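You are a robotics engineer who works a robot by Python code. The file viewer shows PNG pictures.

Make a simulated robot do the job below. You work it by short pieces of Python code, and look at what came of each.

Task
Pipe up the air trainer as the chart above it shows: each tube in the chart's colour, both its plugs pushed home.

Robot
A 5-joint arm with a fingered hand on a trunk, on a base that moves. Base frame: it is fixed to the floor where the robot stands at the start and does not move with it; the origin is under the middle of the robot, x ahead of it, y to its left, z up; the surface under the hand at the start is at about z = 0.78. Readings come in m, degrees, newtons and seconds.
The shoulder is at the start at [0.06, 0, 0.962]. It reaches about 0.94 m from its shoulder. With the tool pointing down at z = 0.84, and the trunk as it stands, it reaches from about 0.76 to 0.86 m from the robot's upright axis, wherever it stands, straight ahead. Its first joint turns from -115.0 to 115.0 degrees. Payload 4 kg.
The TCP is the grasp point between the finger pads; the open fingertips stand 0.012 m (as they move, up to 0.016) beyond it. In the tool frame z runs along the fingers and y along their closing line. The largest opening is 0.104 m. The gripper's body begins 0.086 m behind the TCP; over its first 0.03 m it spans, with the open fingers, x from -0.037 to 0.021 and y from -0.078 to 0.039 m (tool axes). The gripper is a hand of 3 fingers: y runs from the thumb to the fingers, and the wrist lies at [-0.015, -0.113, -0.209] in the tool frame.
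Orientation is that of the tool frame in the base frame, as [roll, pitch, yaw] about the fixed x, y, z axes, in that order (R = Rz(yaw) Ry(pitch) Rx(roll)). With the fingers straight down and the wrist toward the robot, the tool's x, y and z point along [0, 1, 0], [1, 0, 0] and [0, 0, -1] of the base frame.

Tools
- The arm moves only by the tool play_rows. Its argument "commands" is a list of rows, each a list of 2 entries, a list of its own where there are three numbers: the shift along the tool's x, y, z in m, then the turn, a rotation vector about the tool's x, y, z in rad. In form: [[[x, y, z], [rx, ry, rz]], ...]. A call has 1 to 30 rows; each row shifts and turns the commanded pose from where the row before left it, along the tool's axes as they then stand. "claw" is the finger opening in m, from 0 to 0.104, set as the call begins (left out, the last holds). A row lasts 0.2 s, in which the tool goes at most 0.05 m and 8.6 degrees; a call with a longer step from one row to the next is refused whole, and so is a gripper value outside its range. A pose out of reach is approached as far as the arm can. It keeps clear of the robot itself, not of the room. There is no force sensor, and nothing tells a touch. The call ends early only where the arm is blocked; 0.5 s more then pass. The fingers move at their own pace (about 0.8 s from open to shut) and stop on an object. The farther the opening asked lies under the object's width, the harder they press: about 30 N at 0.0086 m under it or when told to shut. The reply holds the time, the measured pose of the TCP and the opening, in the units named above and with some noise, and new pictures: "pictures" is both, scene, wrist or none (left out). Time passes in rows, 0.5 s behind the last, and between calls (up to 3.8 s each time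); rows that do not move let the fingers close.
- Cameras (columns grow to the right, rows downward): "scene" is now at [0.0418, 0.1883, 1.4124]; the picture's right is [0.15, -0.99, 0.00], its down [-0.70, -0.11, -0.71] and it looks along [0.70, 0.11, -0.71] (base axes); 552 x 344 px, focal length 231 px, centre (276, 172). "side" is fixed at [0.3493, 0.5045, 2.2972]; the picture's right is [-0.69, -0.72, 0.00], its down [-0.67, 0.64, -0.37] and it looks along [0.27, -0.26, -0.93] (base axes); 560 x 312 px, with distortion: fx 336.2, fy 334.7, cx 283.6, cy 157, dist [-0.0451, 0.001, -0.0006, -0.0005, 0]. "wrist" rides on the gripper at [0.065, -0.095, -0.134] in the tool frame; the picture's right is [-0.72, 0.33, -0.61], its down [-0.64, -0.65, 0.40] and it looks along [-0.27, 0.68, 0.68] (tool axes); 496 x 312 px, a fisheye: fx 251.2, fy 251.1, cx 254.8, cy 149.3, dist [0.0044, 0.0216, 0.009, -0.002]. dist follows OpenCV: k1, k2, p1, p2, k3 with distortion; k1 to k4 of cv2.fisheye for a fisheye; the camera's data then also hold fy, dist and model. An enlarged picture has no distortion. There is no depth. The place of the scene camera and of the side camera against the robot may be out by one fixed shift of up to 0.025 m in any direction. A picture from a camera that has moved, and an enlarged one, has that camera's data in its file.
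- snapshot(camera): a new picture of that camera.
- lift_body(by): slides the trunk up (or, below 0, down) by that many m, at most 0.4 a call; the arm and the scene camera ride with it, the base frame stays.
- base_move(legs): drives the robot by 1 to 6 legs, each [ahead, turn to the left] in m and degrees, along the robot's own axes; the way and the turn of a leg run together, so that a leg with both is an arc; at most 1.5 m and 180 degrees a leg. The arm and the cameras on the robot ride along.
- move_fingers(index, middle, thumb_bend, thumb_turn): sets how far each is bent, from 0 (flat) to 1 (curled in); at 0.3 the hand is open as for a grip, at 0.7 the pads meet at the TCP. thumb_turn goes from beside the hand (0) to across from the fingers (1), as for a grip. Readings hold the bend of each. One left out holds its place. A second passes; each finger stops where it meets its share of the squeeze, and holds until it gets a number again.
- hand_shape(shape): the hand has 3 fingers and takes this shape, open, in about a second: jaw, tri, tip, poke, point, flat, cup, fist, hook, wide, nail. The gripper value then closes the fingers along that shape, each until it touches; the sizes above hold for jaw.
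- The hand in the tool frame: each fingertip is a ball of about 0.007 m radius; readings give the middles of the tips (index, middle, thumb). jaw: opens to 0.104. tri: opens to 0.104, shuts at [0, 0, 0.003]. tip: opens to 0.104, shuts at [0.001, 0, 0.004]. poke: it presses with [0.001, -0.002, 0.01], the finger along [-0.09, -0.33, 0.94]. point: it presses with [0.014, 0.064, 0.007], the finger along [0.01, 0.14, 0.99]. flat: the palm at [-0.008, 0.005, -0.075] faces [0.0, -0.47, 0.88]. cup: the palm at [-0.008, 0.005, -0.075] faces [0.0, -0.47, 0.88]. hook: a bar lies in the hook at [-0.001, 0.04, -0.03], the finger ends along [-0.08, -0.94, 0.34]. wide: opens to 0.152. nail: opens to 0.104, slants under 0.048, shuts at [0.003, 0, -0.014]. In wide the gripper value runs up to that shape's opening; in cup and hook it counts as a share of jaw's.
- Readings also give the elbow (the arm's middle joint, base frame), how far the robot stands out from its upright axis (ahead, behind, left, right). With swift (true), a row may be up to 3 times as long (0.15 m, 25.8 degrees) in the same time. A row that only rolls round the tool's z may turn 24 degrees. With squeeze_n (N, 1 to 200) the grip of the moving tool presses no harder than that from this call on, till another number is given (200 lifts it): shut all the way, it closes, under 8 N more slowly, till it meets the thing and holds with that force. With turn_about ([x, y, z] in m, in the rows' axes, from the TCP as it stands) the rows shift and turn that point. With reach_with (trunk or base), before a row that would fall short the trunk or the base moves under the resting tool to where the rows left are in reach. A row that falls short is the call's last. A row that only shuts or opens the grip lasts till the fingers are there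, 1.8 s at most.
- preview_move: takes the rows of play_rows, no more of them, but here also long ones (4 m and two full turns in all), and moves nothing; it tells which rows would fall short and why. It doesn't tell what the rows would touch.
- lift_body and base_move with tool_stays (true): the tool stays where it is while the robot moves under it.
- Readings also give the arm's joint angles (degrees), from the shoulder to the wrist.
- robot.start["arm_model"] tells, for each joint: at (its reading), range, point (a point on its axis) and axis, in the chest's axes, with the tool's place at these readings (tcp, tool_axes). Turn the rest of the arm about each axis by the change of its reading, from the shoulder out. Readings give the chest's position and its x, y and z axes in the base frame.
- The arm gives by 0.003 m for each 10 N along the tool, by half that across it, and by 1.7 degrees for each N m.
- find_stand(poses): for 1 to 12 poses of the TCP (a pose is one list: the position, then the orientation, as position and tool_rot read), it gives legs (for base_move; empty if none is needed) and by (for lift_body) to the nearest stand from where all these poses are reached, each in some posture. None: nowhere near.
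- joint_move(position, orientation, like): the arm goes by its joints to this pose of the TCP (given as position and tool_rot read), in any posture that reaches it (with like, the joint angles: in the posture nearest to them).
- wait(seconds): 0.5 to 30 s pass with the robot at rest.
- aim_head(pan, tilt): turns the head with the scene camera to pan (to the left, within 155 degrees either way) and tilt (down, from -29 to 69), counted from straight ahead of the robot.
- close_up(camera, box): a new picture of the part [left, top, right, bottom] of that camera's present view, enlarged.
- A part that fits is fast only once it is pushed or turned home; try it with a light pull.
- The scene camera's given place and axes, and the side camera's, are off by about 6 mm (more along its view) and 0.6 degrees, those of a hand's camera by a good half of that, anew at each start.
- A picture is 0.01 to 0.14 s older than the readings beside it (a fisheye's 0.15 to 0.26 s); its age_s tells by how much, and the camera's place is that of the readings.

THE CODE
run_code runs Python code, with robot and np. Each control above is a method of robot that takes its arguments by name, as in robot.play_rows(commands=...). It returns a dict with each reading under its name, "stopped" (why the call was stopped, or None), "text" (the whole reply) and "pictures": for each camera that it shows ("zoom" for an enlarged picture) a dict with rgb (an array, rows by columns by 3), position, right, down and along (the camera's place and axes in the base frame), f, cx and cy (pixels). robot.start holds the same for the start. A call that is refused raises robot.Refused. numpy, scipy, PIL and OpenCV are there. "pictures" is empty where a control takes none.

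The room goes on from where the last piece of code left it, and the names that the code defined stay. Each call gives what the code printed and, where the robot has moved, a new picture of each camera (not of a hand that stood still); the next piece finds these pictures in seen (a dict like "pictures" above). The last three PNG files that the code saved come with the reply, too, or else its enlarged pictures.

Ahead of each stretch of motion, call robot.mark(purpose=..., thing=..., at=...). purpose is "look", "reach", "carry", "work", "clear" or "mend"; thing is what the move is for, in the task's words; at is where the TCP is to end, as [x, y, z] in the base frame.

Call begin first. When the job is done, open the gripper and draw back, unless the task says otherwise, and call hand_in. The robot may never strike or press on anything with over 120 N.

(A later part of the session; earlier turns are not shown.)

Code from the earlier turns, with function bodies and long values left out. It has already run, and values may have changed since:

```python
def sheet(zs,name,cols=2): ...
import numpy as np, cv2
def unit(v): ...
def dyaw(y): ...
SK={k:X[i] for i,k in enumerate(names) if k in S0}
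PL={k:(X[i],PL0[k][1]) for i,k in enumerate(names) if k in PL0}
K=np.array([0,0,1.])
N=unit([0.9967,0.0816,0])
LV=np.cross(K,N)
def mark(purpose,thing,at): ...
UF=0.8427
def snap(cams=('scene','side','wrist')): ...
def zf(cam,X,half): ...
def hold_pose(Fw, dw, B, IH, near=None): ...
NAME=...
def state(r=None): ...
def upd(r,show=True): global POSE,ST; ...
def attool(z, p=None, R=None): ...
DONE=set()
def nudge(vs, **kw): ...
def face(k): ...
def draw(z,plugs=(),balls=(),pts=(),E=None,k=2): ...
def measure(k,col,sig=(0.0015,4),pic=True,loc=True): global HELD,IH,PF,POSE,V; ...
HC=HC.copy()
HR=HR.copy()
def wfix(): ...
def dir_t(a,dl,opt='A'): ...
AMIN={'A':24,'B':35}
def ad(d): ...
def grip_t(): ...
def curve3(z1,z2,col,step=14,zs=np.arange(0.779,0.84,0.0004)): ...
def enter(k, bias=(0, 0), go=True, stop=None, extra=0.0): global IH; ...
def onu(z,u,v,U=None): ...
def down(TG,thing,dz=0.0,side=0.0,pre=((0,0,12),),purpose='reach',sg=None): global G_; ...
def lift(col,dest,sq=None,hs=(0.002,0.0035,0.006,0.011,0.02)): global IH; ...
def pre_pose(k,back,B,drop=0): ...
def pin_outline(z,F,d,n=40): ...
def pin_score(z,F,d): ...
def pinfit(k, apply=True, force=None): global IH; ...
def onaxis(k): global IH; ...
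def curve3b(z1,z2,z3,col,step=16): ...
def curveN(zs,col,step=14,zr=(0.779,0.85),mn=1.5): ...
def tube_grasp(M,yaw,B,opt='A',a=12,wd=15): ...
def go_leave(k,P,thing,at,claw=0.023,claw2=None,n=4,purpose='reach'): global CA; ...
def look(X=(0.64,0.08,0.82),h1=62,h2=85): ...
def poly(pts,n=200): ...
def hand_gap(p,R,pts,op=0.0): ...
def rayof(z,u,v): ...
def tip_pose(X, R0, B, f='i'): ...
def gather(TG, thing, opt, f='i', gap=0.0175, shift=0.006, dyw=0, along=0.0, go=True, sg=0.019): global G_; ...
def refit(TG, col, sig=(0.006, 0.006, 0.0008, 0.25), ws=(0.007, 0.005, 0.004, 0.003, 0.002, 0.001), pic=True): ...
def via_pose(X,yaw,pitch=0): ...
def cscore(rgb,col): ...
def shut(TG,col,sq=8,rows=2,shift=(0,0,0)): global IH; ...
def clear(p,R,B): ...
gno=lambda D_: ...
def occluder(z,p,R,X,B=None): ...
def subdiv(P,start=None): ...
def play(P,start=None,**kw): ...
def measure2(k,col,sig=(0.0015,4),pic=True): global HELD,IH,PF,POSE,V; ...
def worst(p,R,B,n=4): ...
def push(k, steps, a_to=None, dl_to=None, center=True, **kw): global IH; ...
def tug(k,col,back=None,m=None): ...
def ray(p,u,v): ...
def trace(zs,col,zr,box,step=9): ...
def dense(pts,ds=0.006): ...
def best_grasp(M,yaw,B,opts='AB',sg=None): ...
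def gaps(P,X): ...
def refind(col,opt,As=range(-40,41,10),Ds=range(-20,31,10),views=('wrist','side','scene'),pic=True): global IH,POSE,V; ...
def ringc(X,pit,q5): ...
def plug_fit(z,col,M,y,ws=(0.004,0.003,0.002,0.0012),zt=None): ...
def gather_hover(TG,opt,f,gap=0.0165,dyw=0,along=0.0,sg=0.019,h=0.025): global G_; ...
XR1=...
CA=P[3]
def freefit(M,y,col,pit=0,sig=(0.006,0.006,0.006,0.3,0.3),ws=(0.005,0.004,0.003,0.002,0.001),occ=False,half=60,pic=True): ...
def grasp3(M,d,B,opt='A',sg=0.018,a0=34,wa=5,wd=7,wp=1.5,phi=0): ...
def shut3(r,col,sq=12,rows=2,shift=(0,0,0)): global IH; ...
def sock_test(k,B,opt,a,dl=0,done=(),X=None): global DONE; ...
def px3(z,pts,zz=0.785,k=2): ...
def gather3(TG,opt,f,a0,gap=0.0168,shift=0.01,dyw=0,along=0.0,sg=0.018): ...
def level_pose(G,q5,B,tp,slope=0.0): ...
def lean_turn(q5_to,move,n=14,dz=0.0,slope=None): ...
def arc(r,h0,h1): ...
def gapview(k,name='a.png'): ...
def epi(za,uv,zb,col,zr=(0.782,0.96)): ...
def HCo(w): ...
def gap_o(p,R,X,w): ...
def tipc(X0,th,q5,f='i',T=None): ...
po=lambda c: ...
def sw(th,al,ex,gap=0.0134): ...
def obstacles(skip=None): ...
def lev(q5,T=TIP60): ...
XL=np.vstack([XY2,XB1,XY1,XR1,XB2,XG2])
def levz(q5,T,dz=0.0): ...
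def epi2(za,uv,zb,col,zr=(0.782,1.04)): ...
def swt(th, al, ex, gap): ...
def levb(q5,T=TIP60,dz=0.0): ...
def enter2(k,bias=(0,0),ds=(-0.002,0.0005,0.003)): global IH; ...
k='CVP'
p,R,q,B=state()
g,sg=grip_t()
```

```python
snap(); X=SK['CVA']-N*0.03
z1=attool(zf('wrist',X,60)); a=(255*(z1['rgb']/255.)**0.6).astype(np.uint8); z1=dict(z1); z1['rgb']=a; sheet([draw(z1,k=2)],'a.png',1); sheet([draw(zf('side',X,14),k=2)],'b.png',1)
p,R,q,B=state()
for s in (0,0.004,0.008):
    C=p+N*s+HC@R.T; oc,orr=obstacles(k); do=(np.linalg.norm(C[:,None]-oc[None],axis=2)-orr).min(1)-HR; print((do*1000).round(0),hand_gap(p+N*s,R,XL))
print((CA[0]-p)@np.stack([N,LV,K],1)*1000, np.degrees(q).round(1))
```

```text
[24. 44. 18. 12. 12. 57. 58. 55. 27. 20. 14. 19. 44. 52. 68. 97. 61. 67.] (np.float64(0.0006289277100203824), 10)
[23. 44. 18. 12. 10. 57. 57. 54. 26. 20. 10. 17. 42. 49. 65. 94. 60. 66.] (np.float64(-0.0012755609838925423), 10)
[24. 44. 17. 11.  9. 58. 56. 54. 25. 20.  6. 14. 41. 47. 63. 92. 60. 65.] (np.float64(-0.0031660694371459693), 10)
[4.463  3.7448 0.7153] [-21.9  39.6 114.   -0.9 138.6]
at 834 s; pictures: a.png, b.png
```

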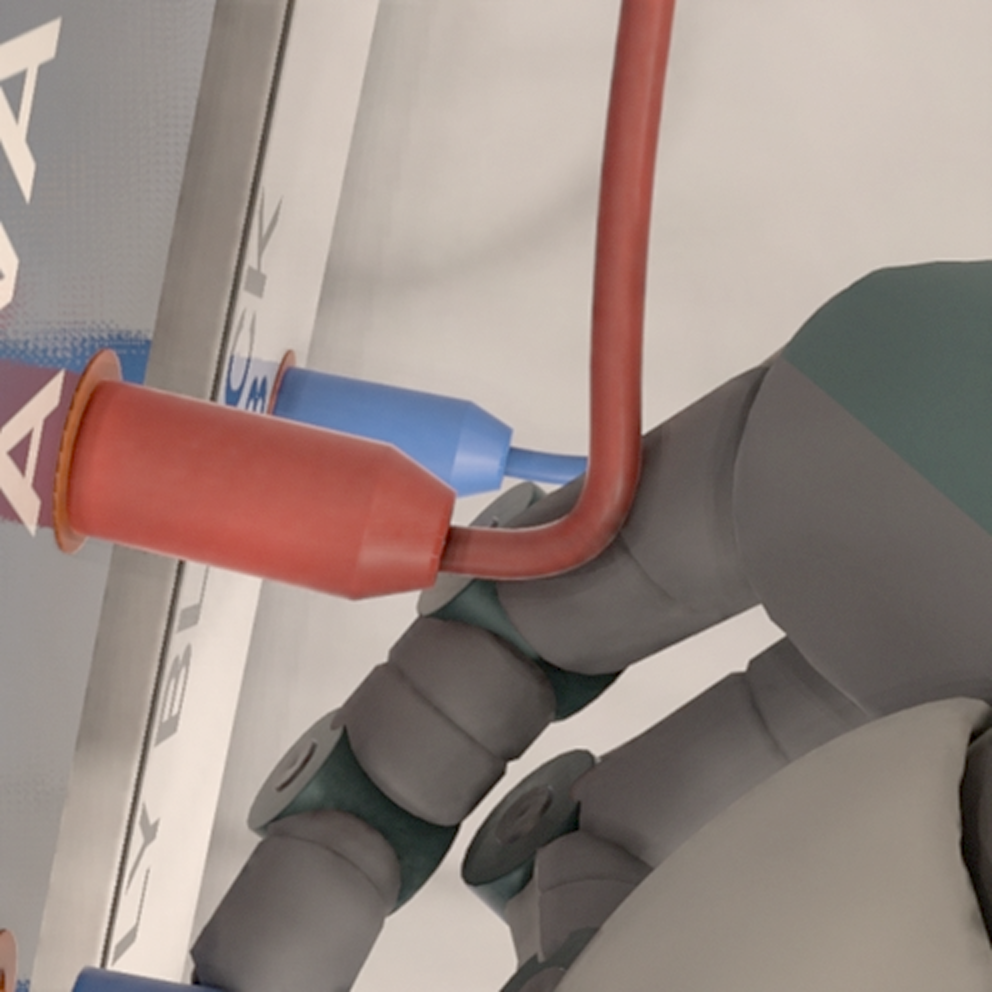

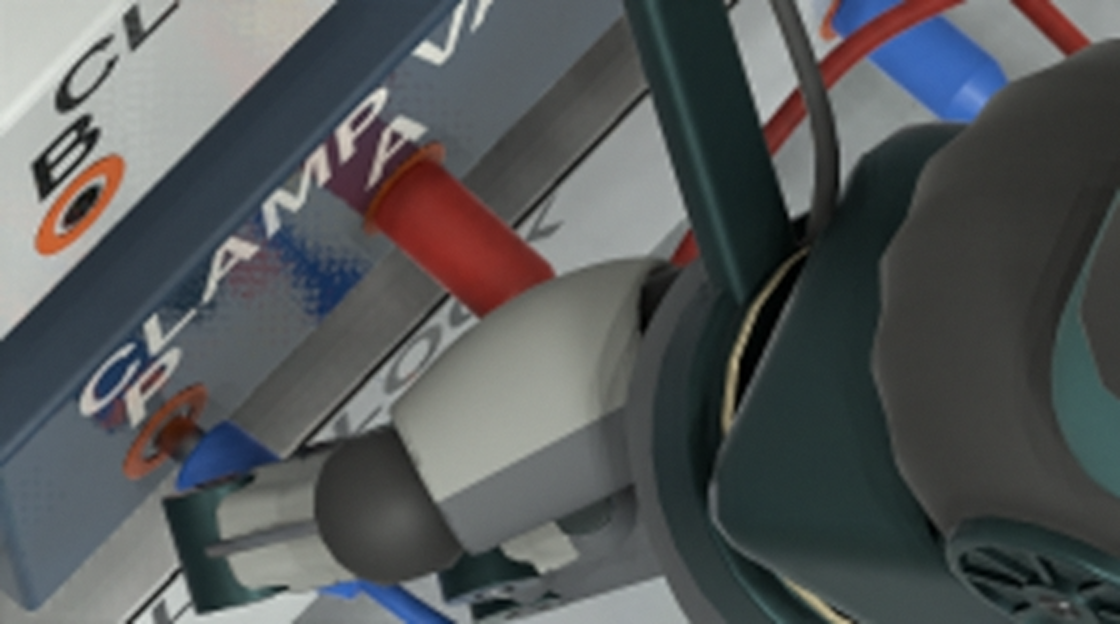

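```python
def segd(X,a_,b_):
    t=np.clip(((X-a_)@(b_-a_))/((b_-a_)@(b_-a_)),0,1); return np.linalg.norm(X-(a_+np.outer(t,b_-a_)),axis=1),t
Xc=np.array([SK['CVA']-N*t for t in np.linspace(0.030,0.044,8)])
def lk(p_,R_):
    C=p_+HC@R_.T; d1,t=segd(Xc,C[3],C[4]); d2,_=segd(Xc,C[9],C[10]); i=d1.argmin(); v=Xc[i]-(C[3]+t[i]*(C[4]-C[3]))
    return round(d1.min()*1000,1),int(i),round(t[i],2),(unit(v)@np.stack([N,LV,K],1)).round(1),round(d2.min()*1000,1)
print('now',lk(p,R),ad(R.T@N)); g,sg=grip_t()
for a in (36,39,42,45):
    for dl in(-12,-9,-6,-3):
        n=dir_t(a,dl,'B'); pp=hold_pose(SK[k]-N*0.0145,N,B,(g,n))
        if pp is None: continue
        C=pp[0]+HC@pp[1].T; oc,orr=obstacles(k); do=(np.linalg.norm(C[:,None]-oc[None],axis=2)-orr).min(1)-HR; du=UF-C@N-HR
        print(a,dl,lk(*pp),'plugs %.1f (%d) panel %.1f (%d)'%(do.min()*1000,do.argmin(),du[2:].min()*1000,du[2:].argmin()+2),np.degrees(clear(*pp,B)[2]).round(0))
C=p+HC@R.T; sheet([draw(z1,balls=[(C[i],HR[i]) for i in(2,3,4,9,10)],pts=list(Xc),k=2)],'a.png',1)
```

```text
now (np.float64(15.0), 7, np.float64(0.44), array([0.7, 0.6, 0.5]), np.float64(25.0)) (np.float64(36.9931099965305), np.float64(-4.2761044124299366), 'B')
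36 -12 (np.float64(7.8), 7, np.float64(0.44), array([0.7, 0.6, 0.4]), np.float64(21.0)) plugs 7.9 (10) panel -5.7 (16) [-22.  41. 108.  11. 143.]
36 -9 (np.float64(8.0), 7, np.float64(0.46), array([0.5, 0.8, 0.4]), np.float64(19.7)) plugs 6.2 (10) panel -0.4 (16) [-22.  40. 109.   7. 141.]
36 -6 (np.float64(8.8), 7, np.float64(0.49), array([0.2, 0.9, 0.4]), np.float64(18.6)) plugs 4.7 (10) panel 5.0 (16) [-22.  40. 111.   4. 139.]
36 -3 (np.float64(9.8), 7, np.float64(0.51), array([0. , 0.9, 0.4]), np.float64(17.5)) plugs 3.4 (10) panel 8.7 (5) [-22.  40. 112.   0. 136.]
39 -12 (np.float64(9.6), 7, np.float64(0.48), array([0.8, 0.4, 0.4]), np.float64(24.0)) plugs 8.3 (4) panel 1.8 (16) [-22.  40. 109.   8. 145.]
39 -9 (np.float64(9.5), 7, np.float64(0.5), array([0.7, 0.6, 0.4]), np.float64(22.9)) plugs 7.1 (4) panel 5.2 (5) [-22.  40. 111.   4. 143.]
39 -6 (np.float64(9.7), 7, np.float64(0.53), array([0.5, 0.7, 0.5]), np.float64(22.0)) plugs 6.3 (4) panel 7.1 (5) [-22.  40. 112.  -0. 141.]
39 -3 (np.float64(10.2), 7, np.float64(0.55), array([0.3, 0.8, 0.5]), np.float64(21.1)) plugs 5.7 (4) panel 9.0 (5) [-22.  40. 114.  -4. 139.]
42 -12 (np.float64(12.0), 7, np.float64(0.52), array([0.9, 0.2, 0.4]), np.float64(27.2)) plugs 6.6 (4) panel 3.5 (5) [-22.  40. 111.   4. 148.]
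42 -9 (np.float64(11.6), 7, np.float64(0.54), array([0.8, 0.4, 0.5]), np.float64(26.3)) plugs 5.3 (4) panel 5.4 (5) [-22.  40. 112.   0. 146.]
42 -6 (np.float64(11.6), 7, np.float64(0.57), array([0.7, 0.5, 0.5]), np.float64(25.5)) plugs 4.3 (4) panel 7.3 (5) [-22.  40. 114.  -4. 144.]
42 -3 (np.float64(11.8), 7, np.float64(0.59), array([0.6, 0.6, 0.5]), np.float64(24.8)) plugs 3.6 (4) panel 9.2 (5) [-22.  41. 115.  -8. 143.]
45 -12 (np.float64(14.7), 7, np.float64(0.55), array([0.9, 0.1, 0.4]), np.float64(30.5)) plugs 5.6 (4) panel 3.8 (5) [-22.  40. 112.   1. 151.]
45 -9 (np.float64(14.3), 7, np.float64(0.58), array([0.9, 0.2, 0.5]), np.float64(29.8)) plugs 4.2 (4) panel 5.7 (5) [-22.  40. 114.  -3. 150.]
45 -6 (np.float64(14.1), 7, np.float64(0.61), array([0.8, 0.3, 0.5]), np.float64(29.2)) plugs 3.1 (4) panel 7.6 (5) [-22.  41. 115.  -7. 148.]
45 -3 (np.float64(14.1), 7, np.float64(0.64), array([0.7, 0.4, 0.6]), np.float64(28.7)) plugs 2.3 (4) panel 9.5 (5) [-22.  41. 116. -11. 146.]
at 834 s; pictures: a.png
```

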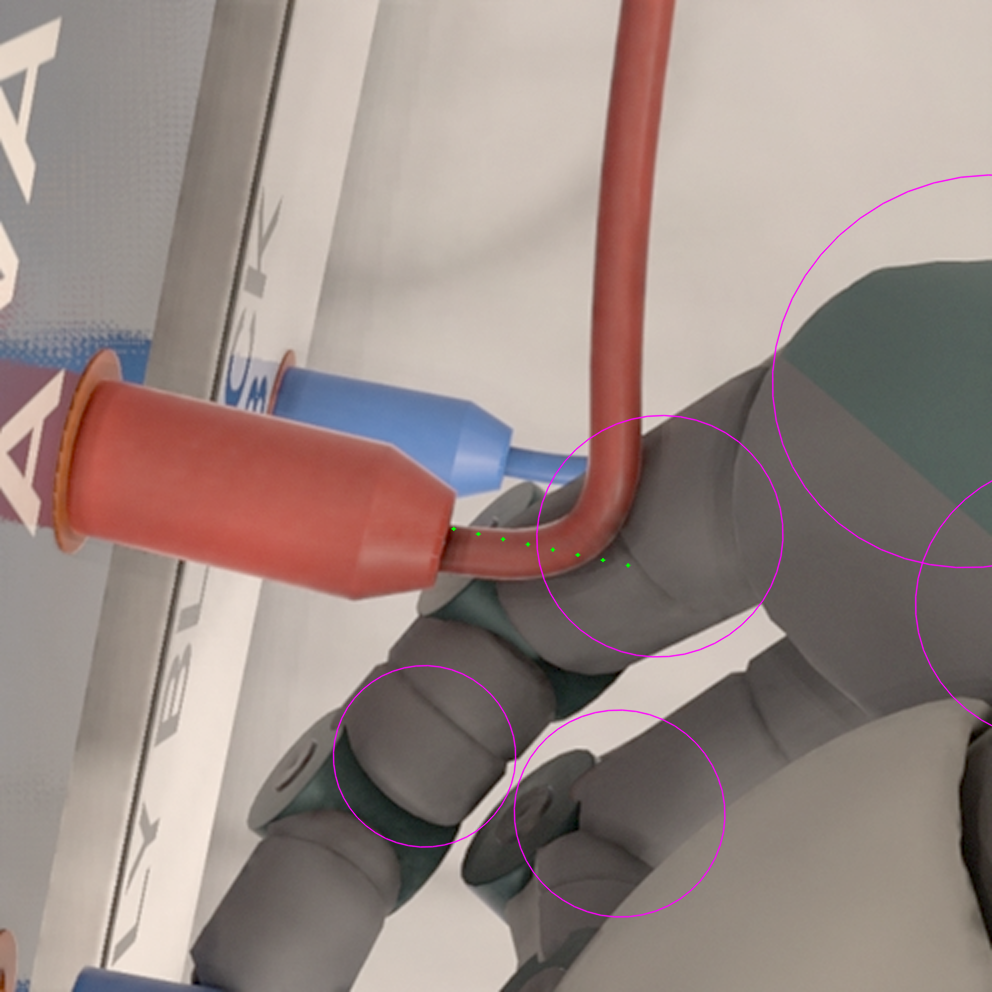

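```python
push(k,[0.6,1.6,2.7,2.9,2.9],a_to=44.5,dl_to=-7.5,center=False,claw=0.0,squeeze_n=27)
upd(robot.wait(seconds=0.5),show=False); p,R,q,B=state(); measure(k,'B',sig=(0.003,3)); gapview(k,'b.png')
```

```text
t 835.6 p [0.8195 0.2526 0.9273] q [-22.  41. 114.  -5. 148.] sep 20.9 give mm [-6.  -2.9 -0.9]
  localize [('CRB', 2.0), ('CVP', 2.0), ('CVB', 0.7)] shift mm [ 0.  -1.   0.9] deg [-0.    0.03  0.02] res [-0.2 -0.1  0.4  0.5 -0.1 -0.2]
  fit: moved mm [-3.   1.1 -1.2] turned 2.9 pose [ 0.2 -0.1  0. ] edges [('wrist', 63, 5, 1.32), ('side', 13, 17, 0.15), ('scene', 19, 3, 0.27)] tip sd [0.4 0.5 1.3]
  a 47.0 delta -9.0 sg 15.1 off [-1.6  0.5  1.6]
  tip off [14.3  0.3  0.1] face off [-0.7 -0.5 -0.1] dir deg [3.  0.5]
at 836 s; pictures: scene, wrist, side, a.png, b.png
```

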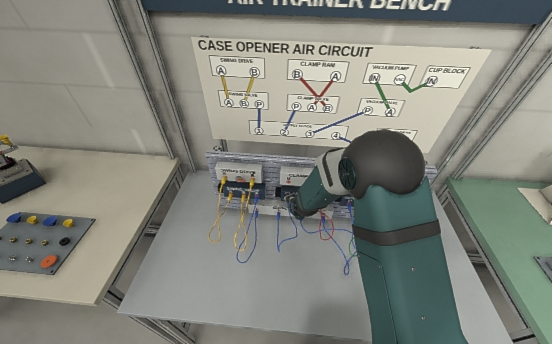

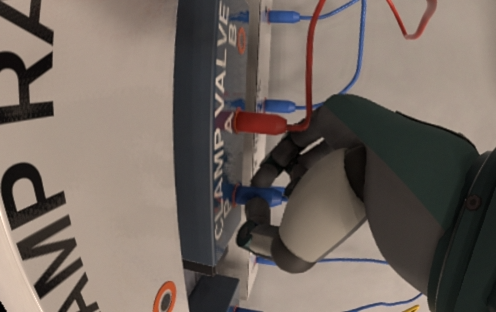

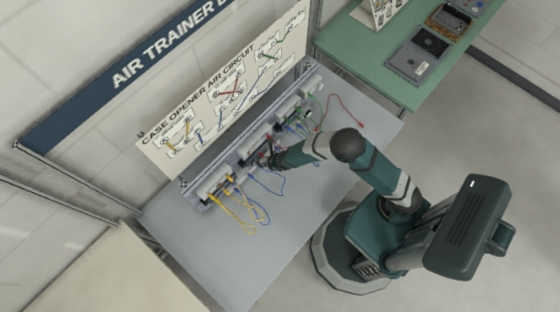

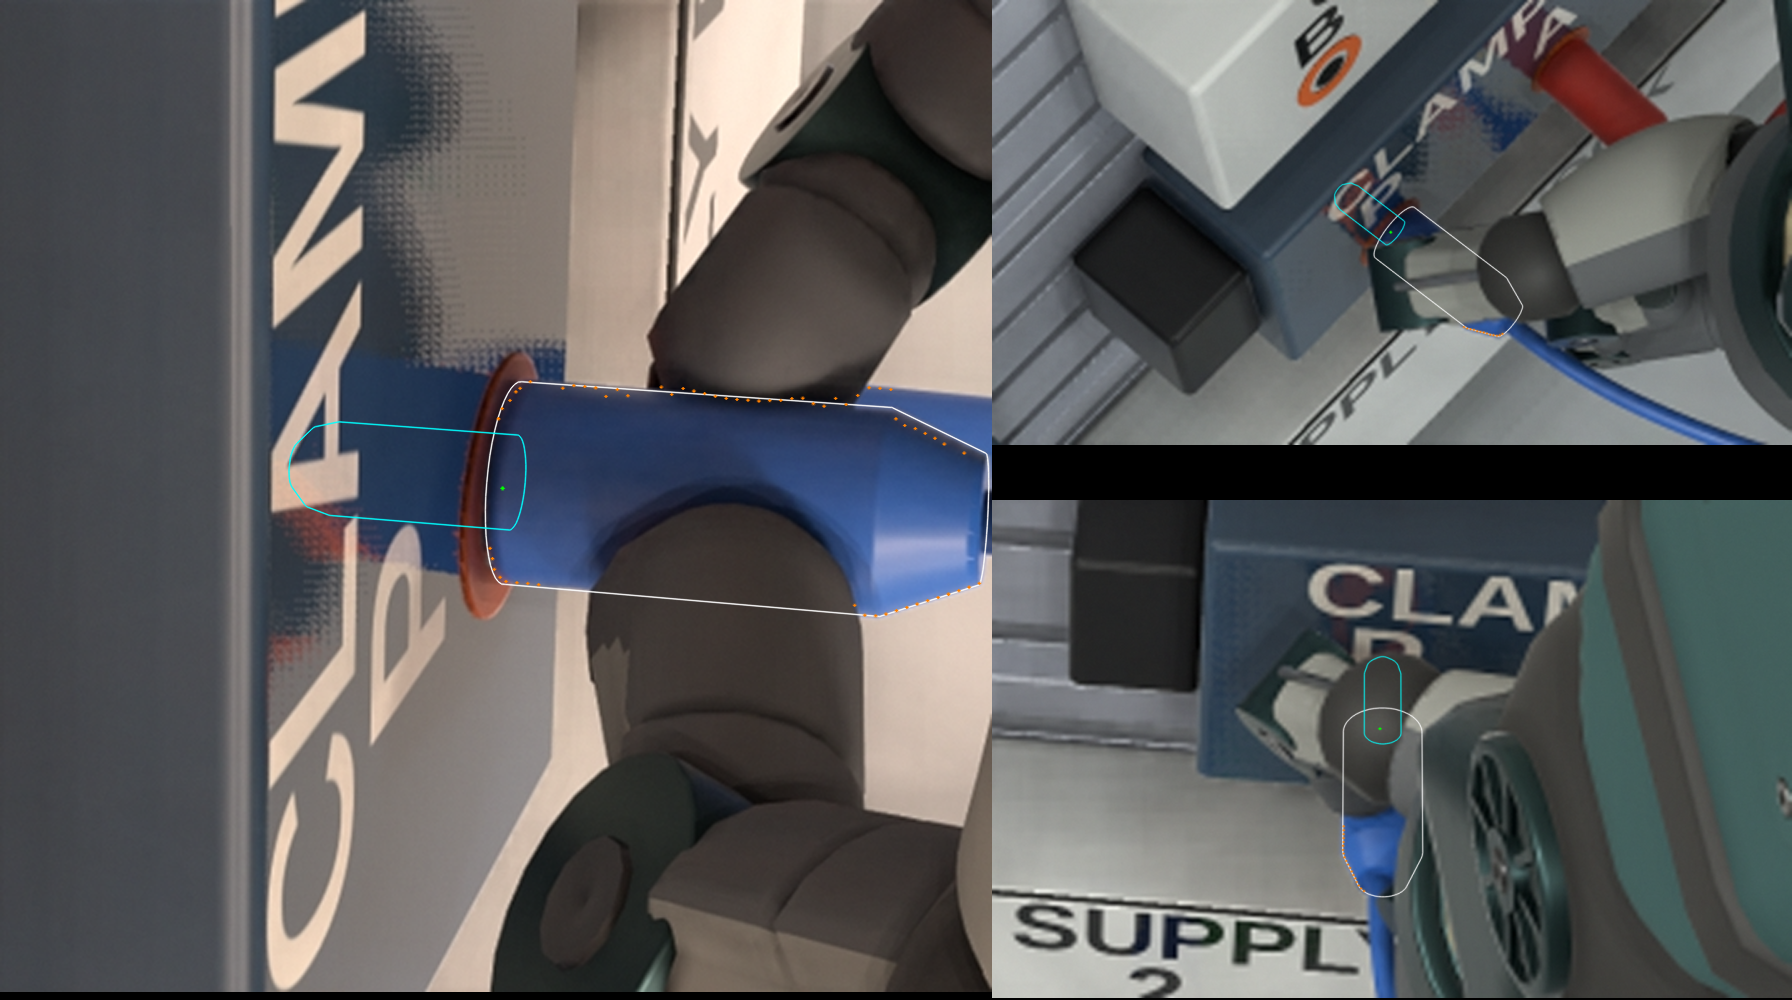

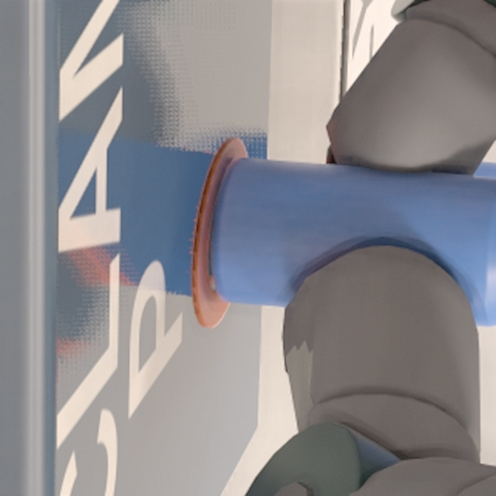

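```python
mark('work','plug into socket '+NAME[k],state()[0]+N*0.001); nudge([[1.6,0.4,0],[1.6,0.3,0]])
upd(robot.wait(seconds=0.5),show=False); measure(k,'B',sig=(0.002,2)); gapview(k,'b.png')
```

```text
t 837.0 p [0.8196 0.2531 0.9263] q [-22.  41. 114.  -5. 148.] sep 20.9 give mm [-9.1 -3.2 -1.9]
  localize [('CVP', 2.0), ('CVB', 0.7)] shift mm [ 0.8 -1.   1.9] deg [-0.03 -0.    0.07] res [ 0.4  0.3 -0.2 -0.1]
  fit: moved mm [ 0.  -0.   0.1] turned 0.9 pose [ 0.1 -0.  -0.1] edges [('wrist', 65, 6, 1.38), ('side', 13, 16, 0.13), ('scene', 20, 2, 0.25)] tip sd [0.3 0.4 1.1]
  a 46.1 delta -8.5 sg 15.2 off [-1.6  0.5  1.7]
  tip off [15.3  0.3 -0.1] face off [ 0.3 -0.2 -0.2] dir deg [2.  0.4]
at 838 s; pictures: scene, wrist, side, a.png, b.png
```

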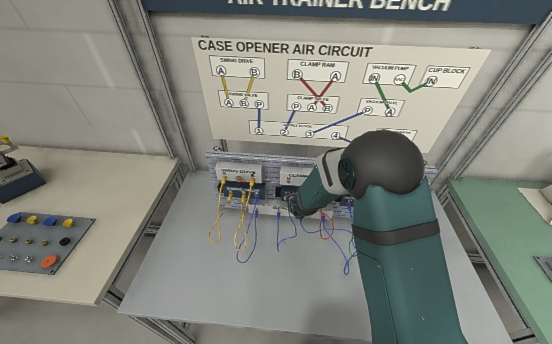

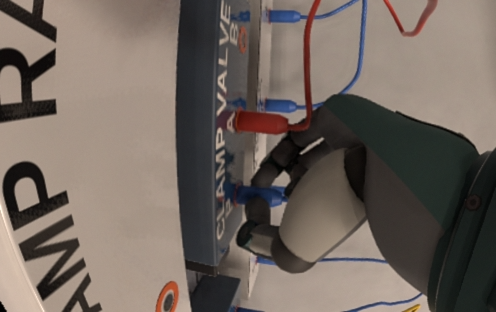

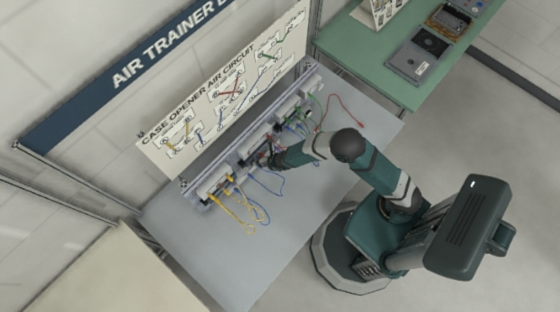

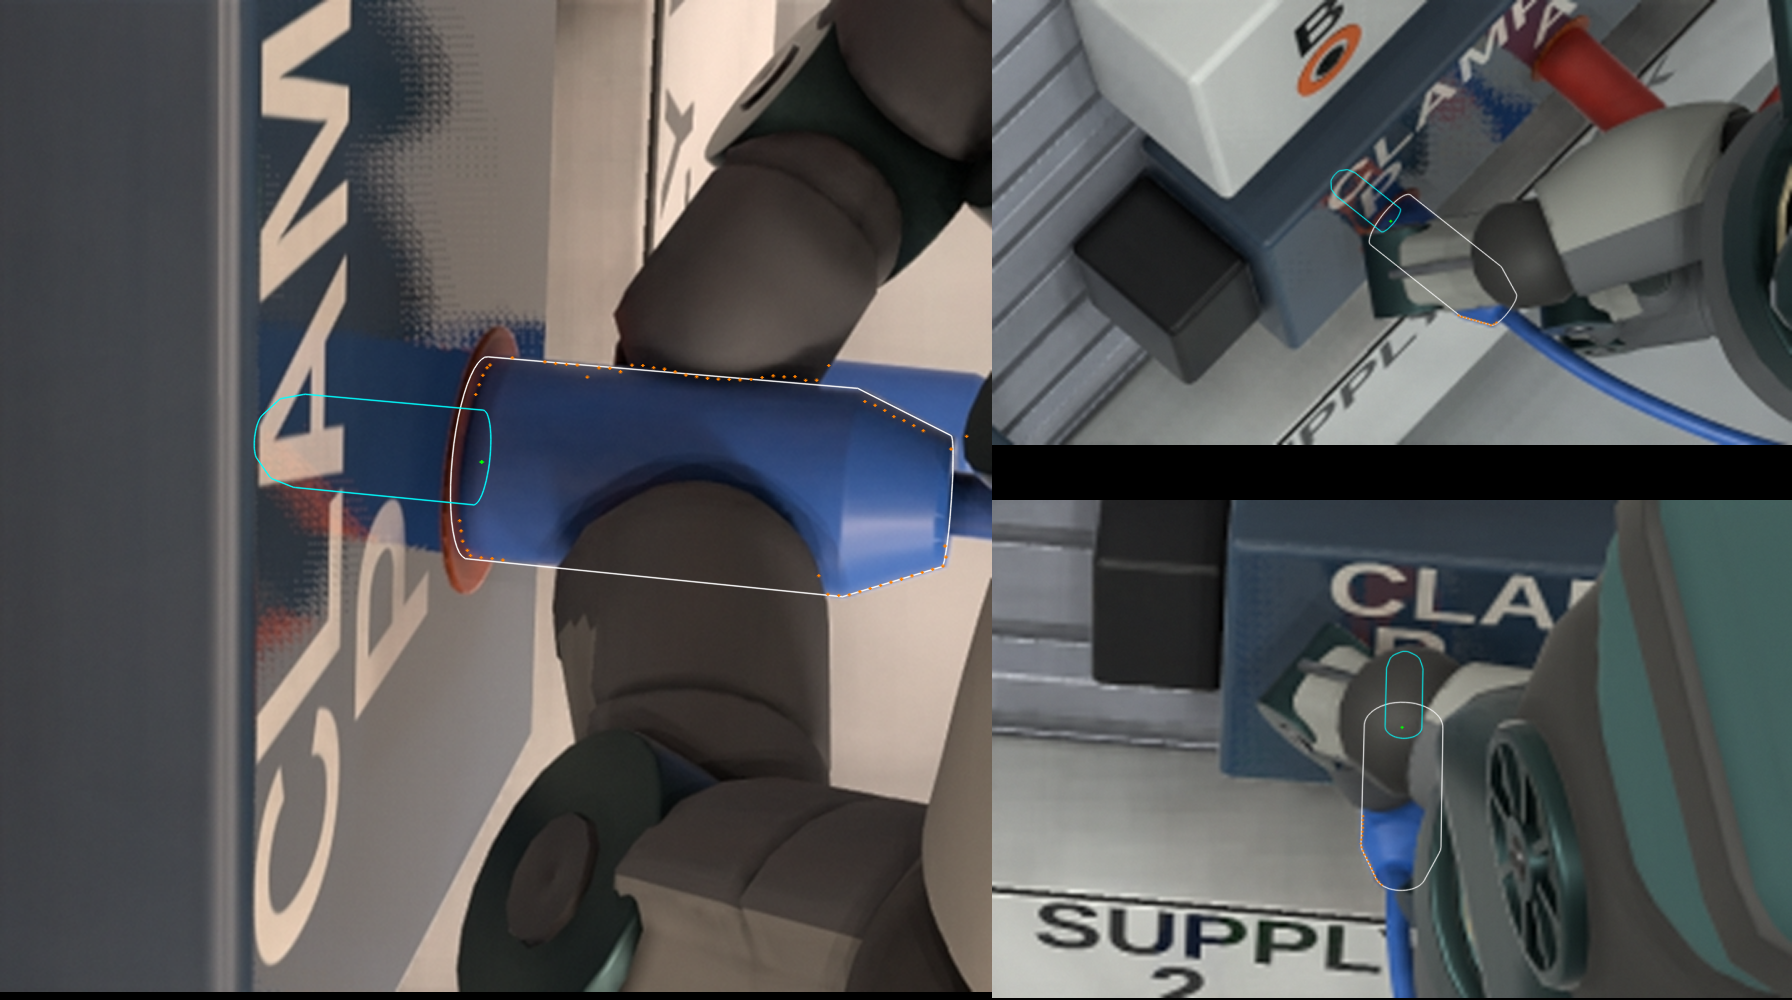

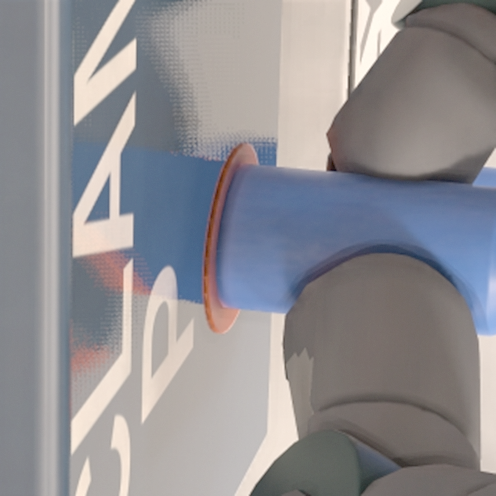

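```python
p=state()[0]; mark('work','light pull on plug in socket '+NAME[k],p-N*0.005); nudge([[-4.8,-0.9,-0.4]]*3); wfix(); measure(k,'B',sig=(0.002,2),pic=False); gapview(k,'b.png'); print(face(k))
look((0.72,-0.06,0.86),h1=72,h2=100)
```

```text
t 838.5 p [0.8174 0.2538 0.9264] q [-22.  40. 115.  -6. 148.] sep 21.4 give mm [ 3.2  0.5 -0.5]
  localize [('CRB', 2.0), ('CVP', 2.0), ('CVB', 0.7)] shift mm [ 0.2 -0.7  1. ] deg [0.   0.04 0.01] res [-0.3 -0.1  0.4  0.3 -0.  -0.1]
  fit: moved mm [ 1.8 -0.7  1.5] turned 2.6 pose [0.2 0.1 0.1] edges [('wrist', 57, 4, 0.81), ('side', 14, 33, 0.4), ('scene', 19, 7, 0.29)] tip sd [0.3 0.2 0.7]
  a 44.1 delta -6.8 sg 16.3 off [-1.5  0.5  1.6]
  tip off [15.   0.4 -0.5] face off [-0.   0.5 -0.6] dir deg [-0.3  0.2]
[-0.0092  0.5227 -0.5781]
at 839 s; pictures: scene, wrist, side, a.png, b.png, c.png
```

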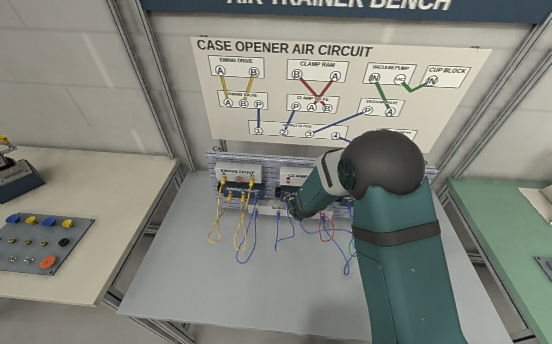

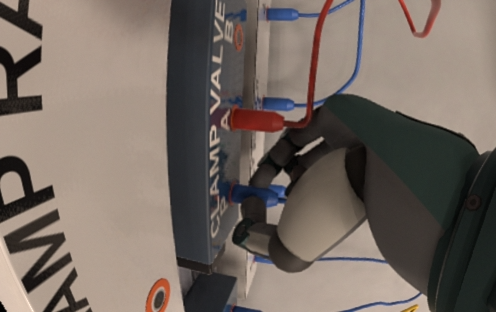

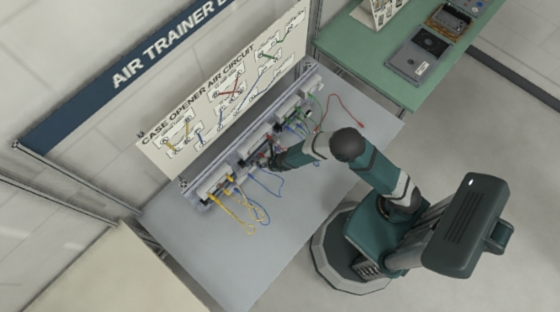

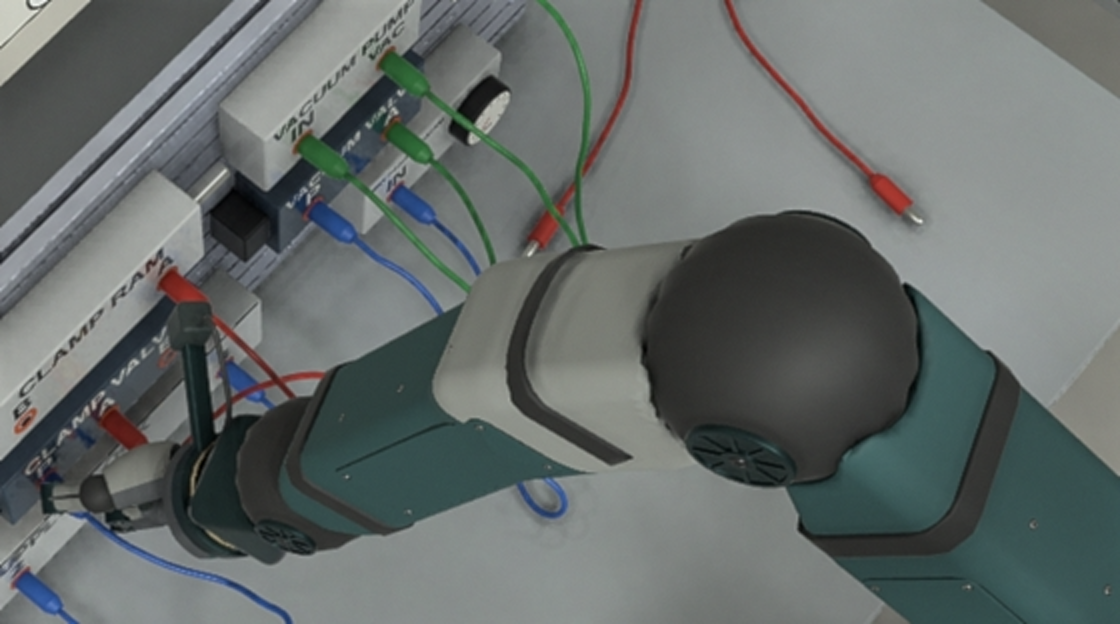

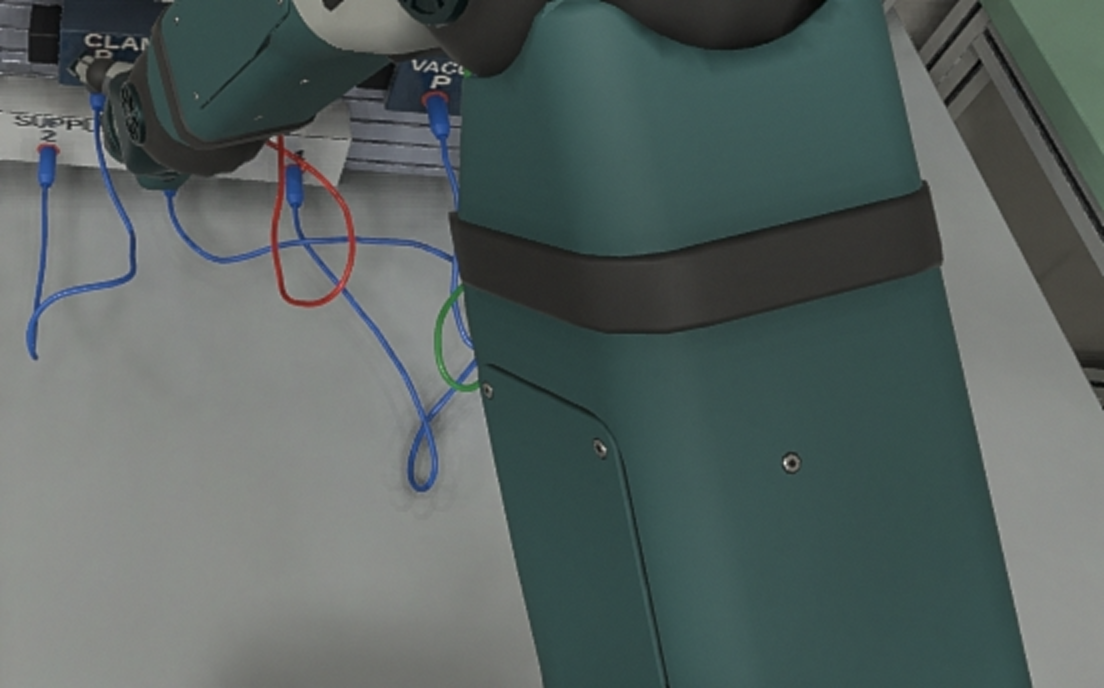

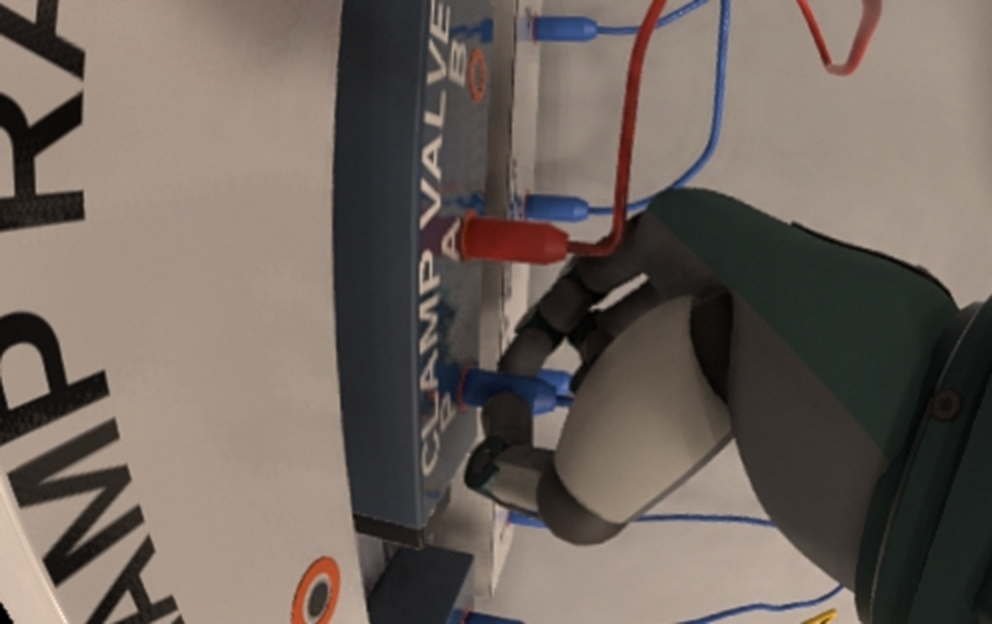

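```python
DONE.add('CVP'); p,R,q,B=state(); PF=np.stack([N,LV,K],1); print((R.T@PF).round(2))
print([(j.get('range'),) for j in robot.start['arm_model']['joints']] if isinstance(robot.start['arm_model'],dict) and 'joints' in robot.start['arm_model'] else robot.start['arm_model'])
print((p+HC@R.T).round(3)); print(XR1[::4].round(3))
M_,y_=PL['R2r']; r2=plug_fit(zf('side',M_,12),'R',M_,y_); print(r2[0].round(4),np.degrees(r2[1]))
g_=best_grasp(M_,y_,B,'B'); print(round(g_[0],1),g_[2].round(1),np.degrees(g_[5]).round(0))
for a0 in (30,36,42,48):
    g_=grasp3(M_,dyaw(y_),B,'B',0.018,a0); print(a0,round(g_[0],1),g_[2].round(1),np.degrees(g_[5]).round(0),np.round(clear(g_[3],g_[4],B)[:2],3))
```

```text
[[ 0.71 -0.65  0.27]
 [-0.12 -0.49 -0.86]
 [ 0.7   0.58 -0.42]]
{'at': [-0.99, -8.54, 0.0, 77.1, 0.0, 74.45, 0.81], 'range': [[-112.0, 112.0], [-18.0, 155.0], [0.0, 0.0], [2.0, 147.0], [0.0, 0.0], [-115.0, 115.0], [-172.0, 172.0]], 'point': [[0.06, -0.0001, -0.0999], [0.06, -0.0001, 0.0001], [0.0449, -0.0004, 0.1007], [0.0466, -0.0003, 0.3412], [0.1385, 0.0012, 0.4175], [0.3629, 0.0051, 0.5057], [0.405, 0.0059, 0.4498]], 'axis': [[0.0, 0.0001, -1.0], [-0.0173, 0.9998, 0.0001], [0.0, 0.0, 0.0], [-0.0173, 0.9998, 0.0001], [0.0, 0.0, 0.0], [-0.0173, 0.9998, 0.0001], [0.6016, 0.0105, -0.7987]], 'slides': [False, False, False, False, False, False, False], 'tcp': [0.4762, 0.0227, 0.2966], 'tool_axes': [[-0.006, 0.9999, 0.0086], [1.0, 0.006, -0.0002], [-0.0002, 0.0086, -1.0]]}
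[[0.81  0.234 0.918]
 [0.812 0.253 0.95 ]
 [0.804 0.223 0.908]
 [0.786 0.2   0.903]
 [0.768 0.181 0.944]
 [0.809 0.26  0.969]
 [0.79  0.245 0.987]
 [0.773 0.228 0.998]
 [0.79  0.238 0.934]
 [0.785 0.225 0.909]
 [0.755 0.197 0.925]
 [0.748 0.193 0.959]
 [0.74  0.199 0.994]
 [0.723 0.204 1.034]
 [0.702 0.195 1.07 ]
 [0.68  0.186 1.11 ]
 [0.788 0.171 1.096]
 [0.754 0.182 1.078]]
[[0.802 0.195 0.934]
 [0.779 0.186 0.932]
 [0.759 0.174 0.928]
 [0.742 0.16  0.92 ]
 [0.726 0.144 0.909]
 [0.709 0.132 0.897]
 [0.69  0.122 0.883]
 [0.672 0.124 0.87 ]
 [0.666 0.142 0.868]
 [0.676 0.16  0.886]
 [0.687 0.165 0.907]
 [0.697 0.162 0.928]
 [0.709 0.158 0.95 ]
 [0.723 0.154 0.969]
 [0.739 0.151 0.985]
 [0.757 0.148 1.   ]
 [0.777 0.145 1.014]
 [0.799 0.141 1.026]]
[ 0.6471 -0.3061  0.788 ] 176.29090685726126
137.8 [41.   1.4 14.5] [  39.  105.   12.  115. -124.]
30 8.1 [36.   0.4 18. ] [  39.  100.   21.  109. -129.] [0.001 0.112]
36 5.6 [40.5  0.4 15.3] [  39.  105.   12.  115. -125.] [-0.001  0.111]
42 3.8 [45.2  0.3 12.8] [  39.  106.   12.  118. -121.] [-0.003  0.111]
48 2.5 [50.3  0.2 10.5] [  39.  106.   12.  121. -116.] [-0.005  0.112]
at 839 s; pictures: 4585_zoom.png
```

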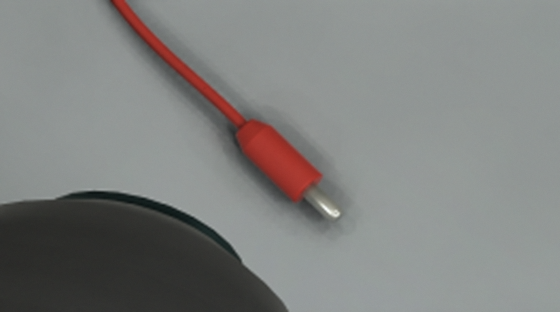

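```python
snap(); X=np.array([0.72,0.24,0.87]); zs=zf('scene',X,50); zd=zf('side',X,40); sheet([draw(zs,k=2)],'a.png',1); sheet([draw(zd,k=2)],'b.png',1)
```

```text
at 839 s; pictures: a.png, b.png
```

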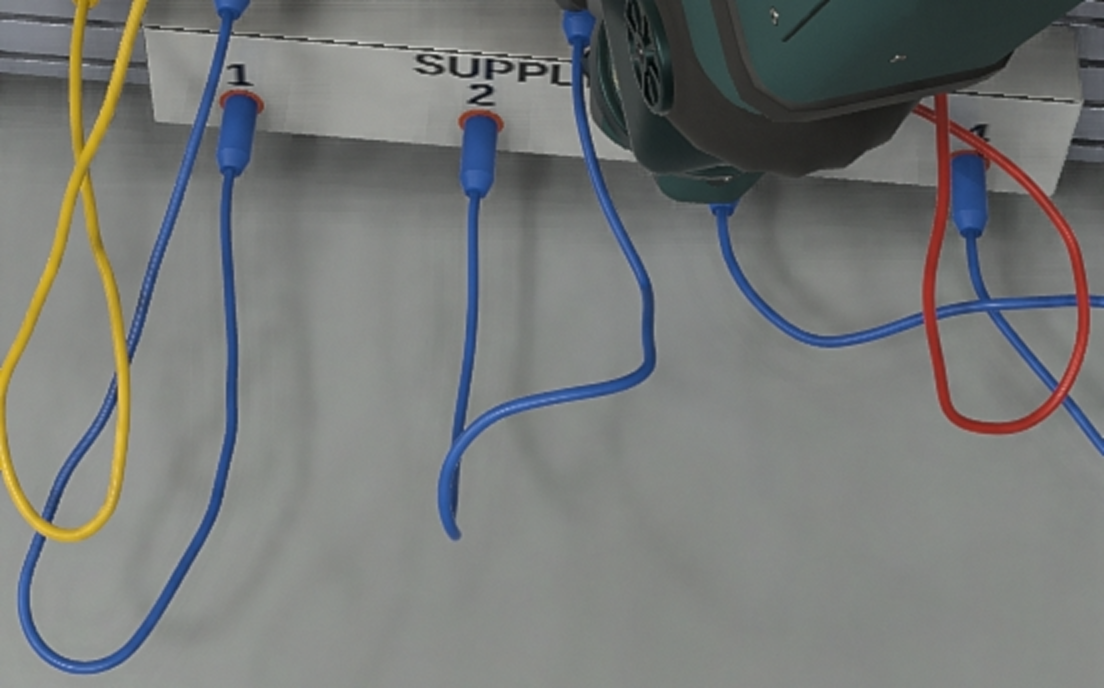

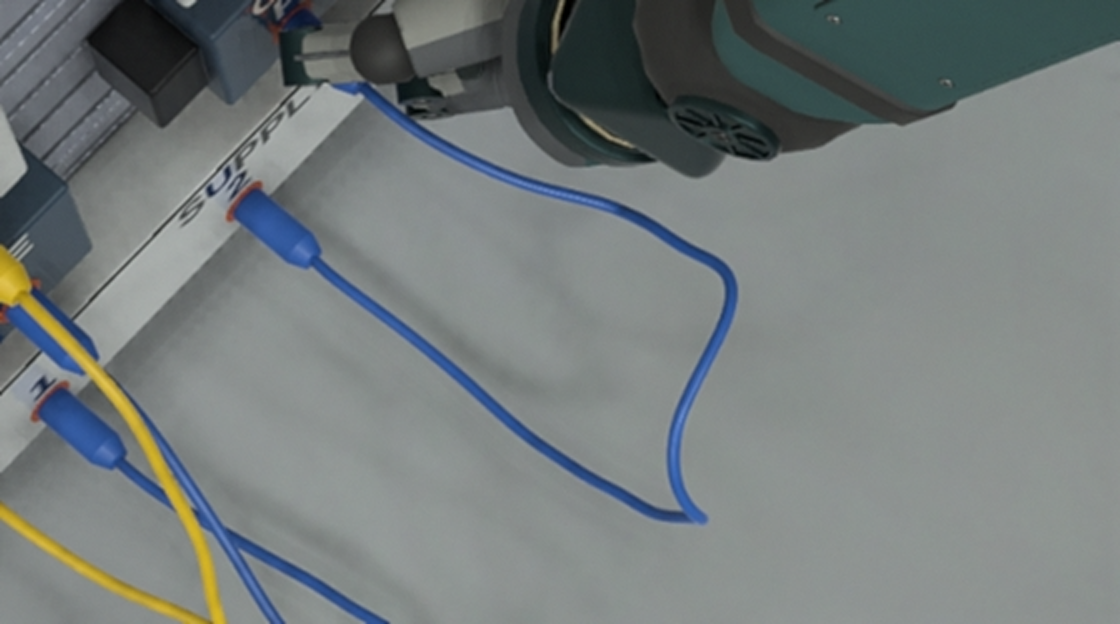

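```python
for uv in [(578,60),(585,140),(615,225),(645,285),(650,350),(625,385),(540,400),(470,430),(445,490),(455,535),(462,400),(472,300),(473,210)]:
    print(uv,epi2(zs,uv,zd,'B',zr=(0.778,0.95)))
for uv in [(940,110),(938,220),(930,300),(945,410),(1000,428),(1065,390),(1082,290),(1040,195),(960,130)]:
    print(uv,epi2(zs,uv,zf('side',np.array([0.74,0.13,0.93]),40),'R',zr=(0.84,1.03)))
```

```text
(578, 60) [[0.877, 0.252, 0.816], [0.835, 0.249, 0.873], [0.804, 0.247, 0.914], [0.79, 0.246, 0.933]]
(585, 140) [[0.758, 0.239, 0.934]]
(615, 225) [[0.748, 0.226, 0.904], [0.741, 0.226, 0.913], [0.729, 0.225, 0.932], [0.721, 0.225, 0.944], [0.718, 0.225, 0.95]]
(645, 285) [[0.762, 0.214, 0.848], [0.758, 0.214, 0.854], [0.754, 0.214, 0.861], [0.745, 0.214, 0.874], [0.742, 0.214, 0.879], [0.73, 0.214, 0.899], [0.718, 0.213, 0.918]]
(650, 350) [[0.687, 0.209, 0.933]]
(625, 385) [[0.666, 0.215, 0.946]]
(540, 400) [[0.656, 0.239, 0.948]]
(470, 430) [[0.711, 0.267, 0.821], [0.645, 0.258, 0.943]]
(445, 490) [[0.66, 0.267, 0.875], [0.636, 0.264, 0.923]]
(455, 535) [[0.649, 0.262, 0.868], [0.639, 0.261, 0.889], [0.634, 0.26, 0.9]]
(462, 400) [[0.712, 0.27, 0.838]]
(472, 300) [[0.751, 0.273, 0.837]]
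(473, 210) [[0.8, 0.281, 0.818], [0.786, 0.279, 0.84]]
(940, 110) [[0.782, 0.127, 0.946]]
(938, 220) []
(930, 300) []
(945, 410) []
(1000, 428) []
(1065, 390) []
(1082, 290) []
(1040, 195) [[0.771, 0.091, 0.923]]
(960, 130) [[0.782, 0.119, 0.936], [0.764, 0.122, 0.962]]
at 839 s; pictures: 4597_zoom.png, 4598_zoom.png, 4599_zoom.png
```

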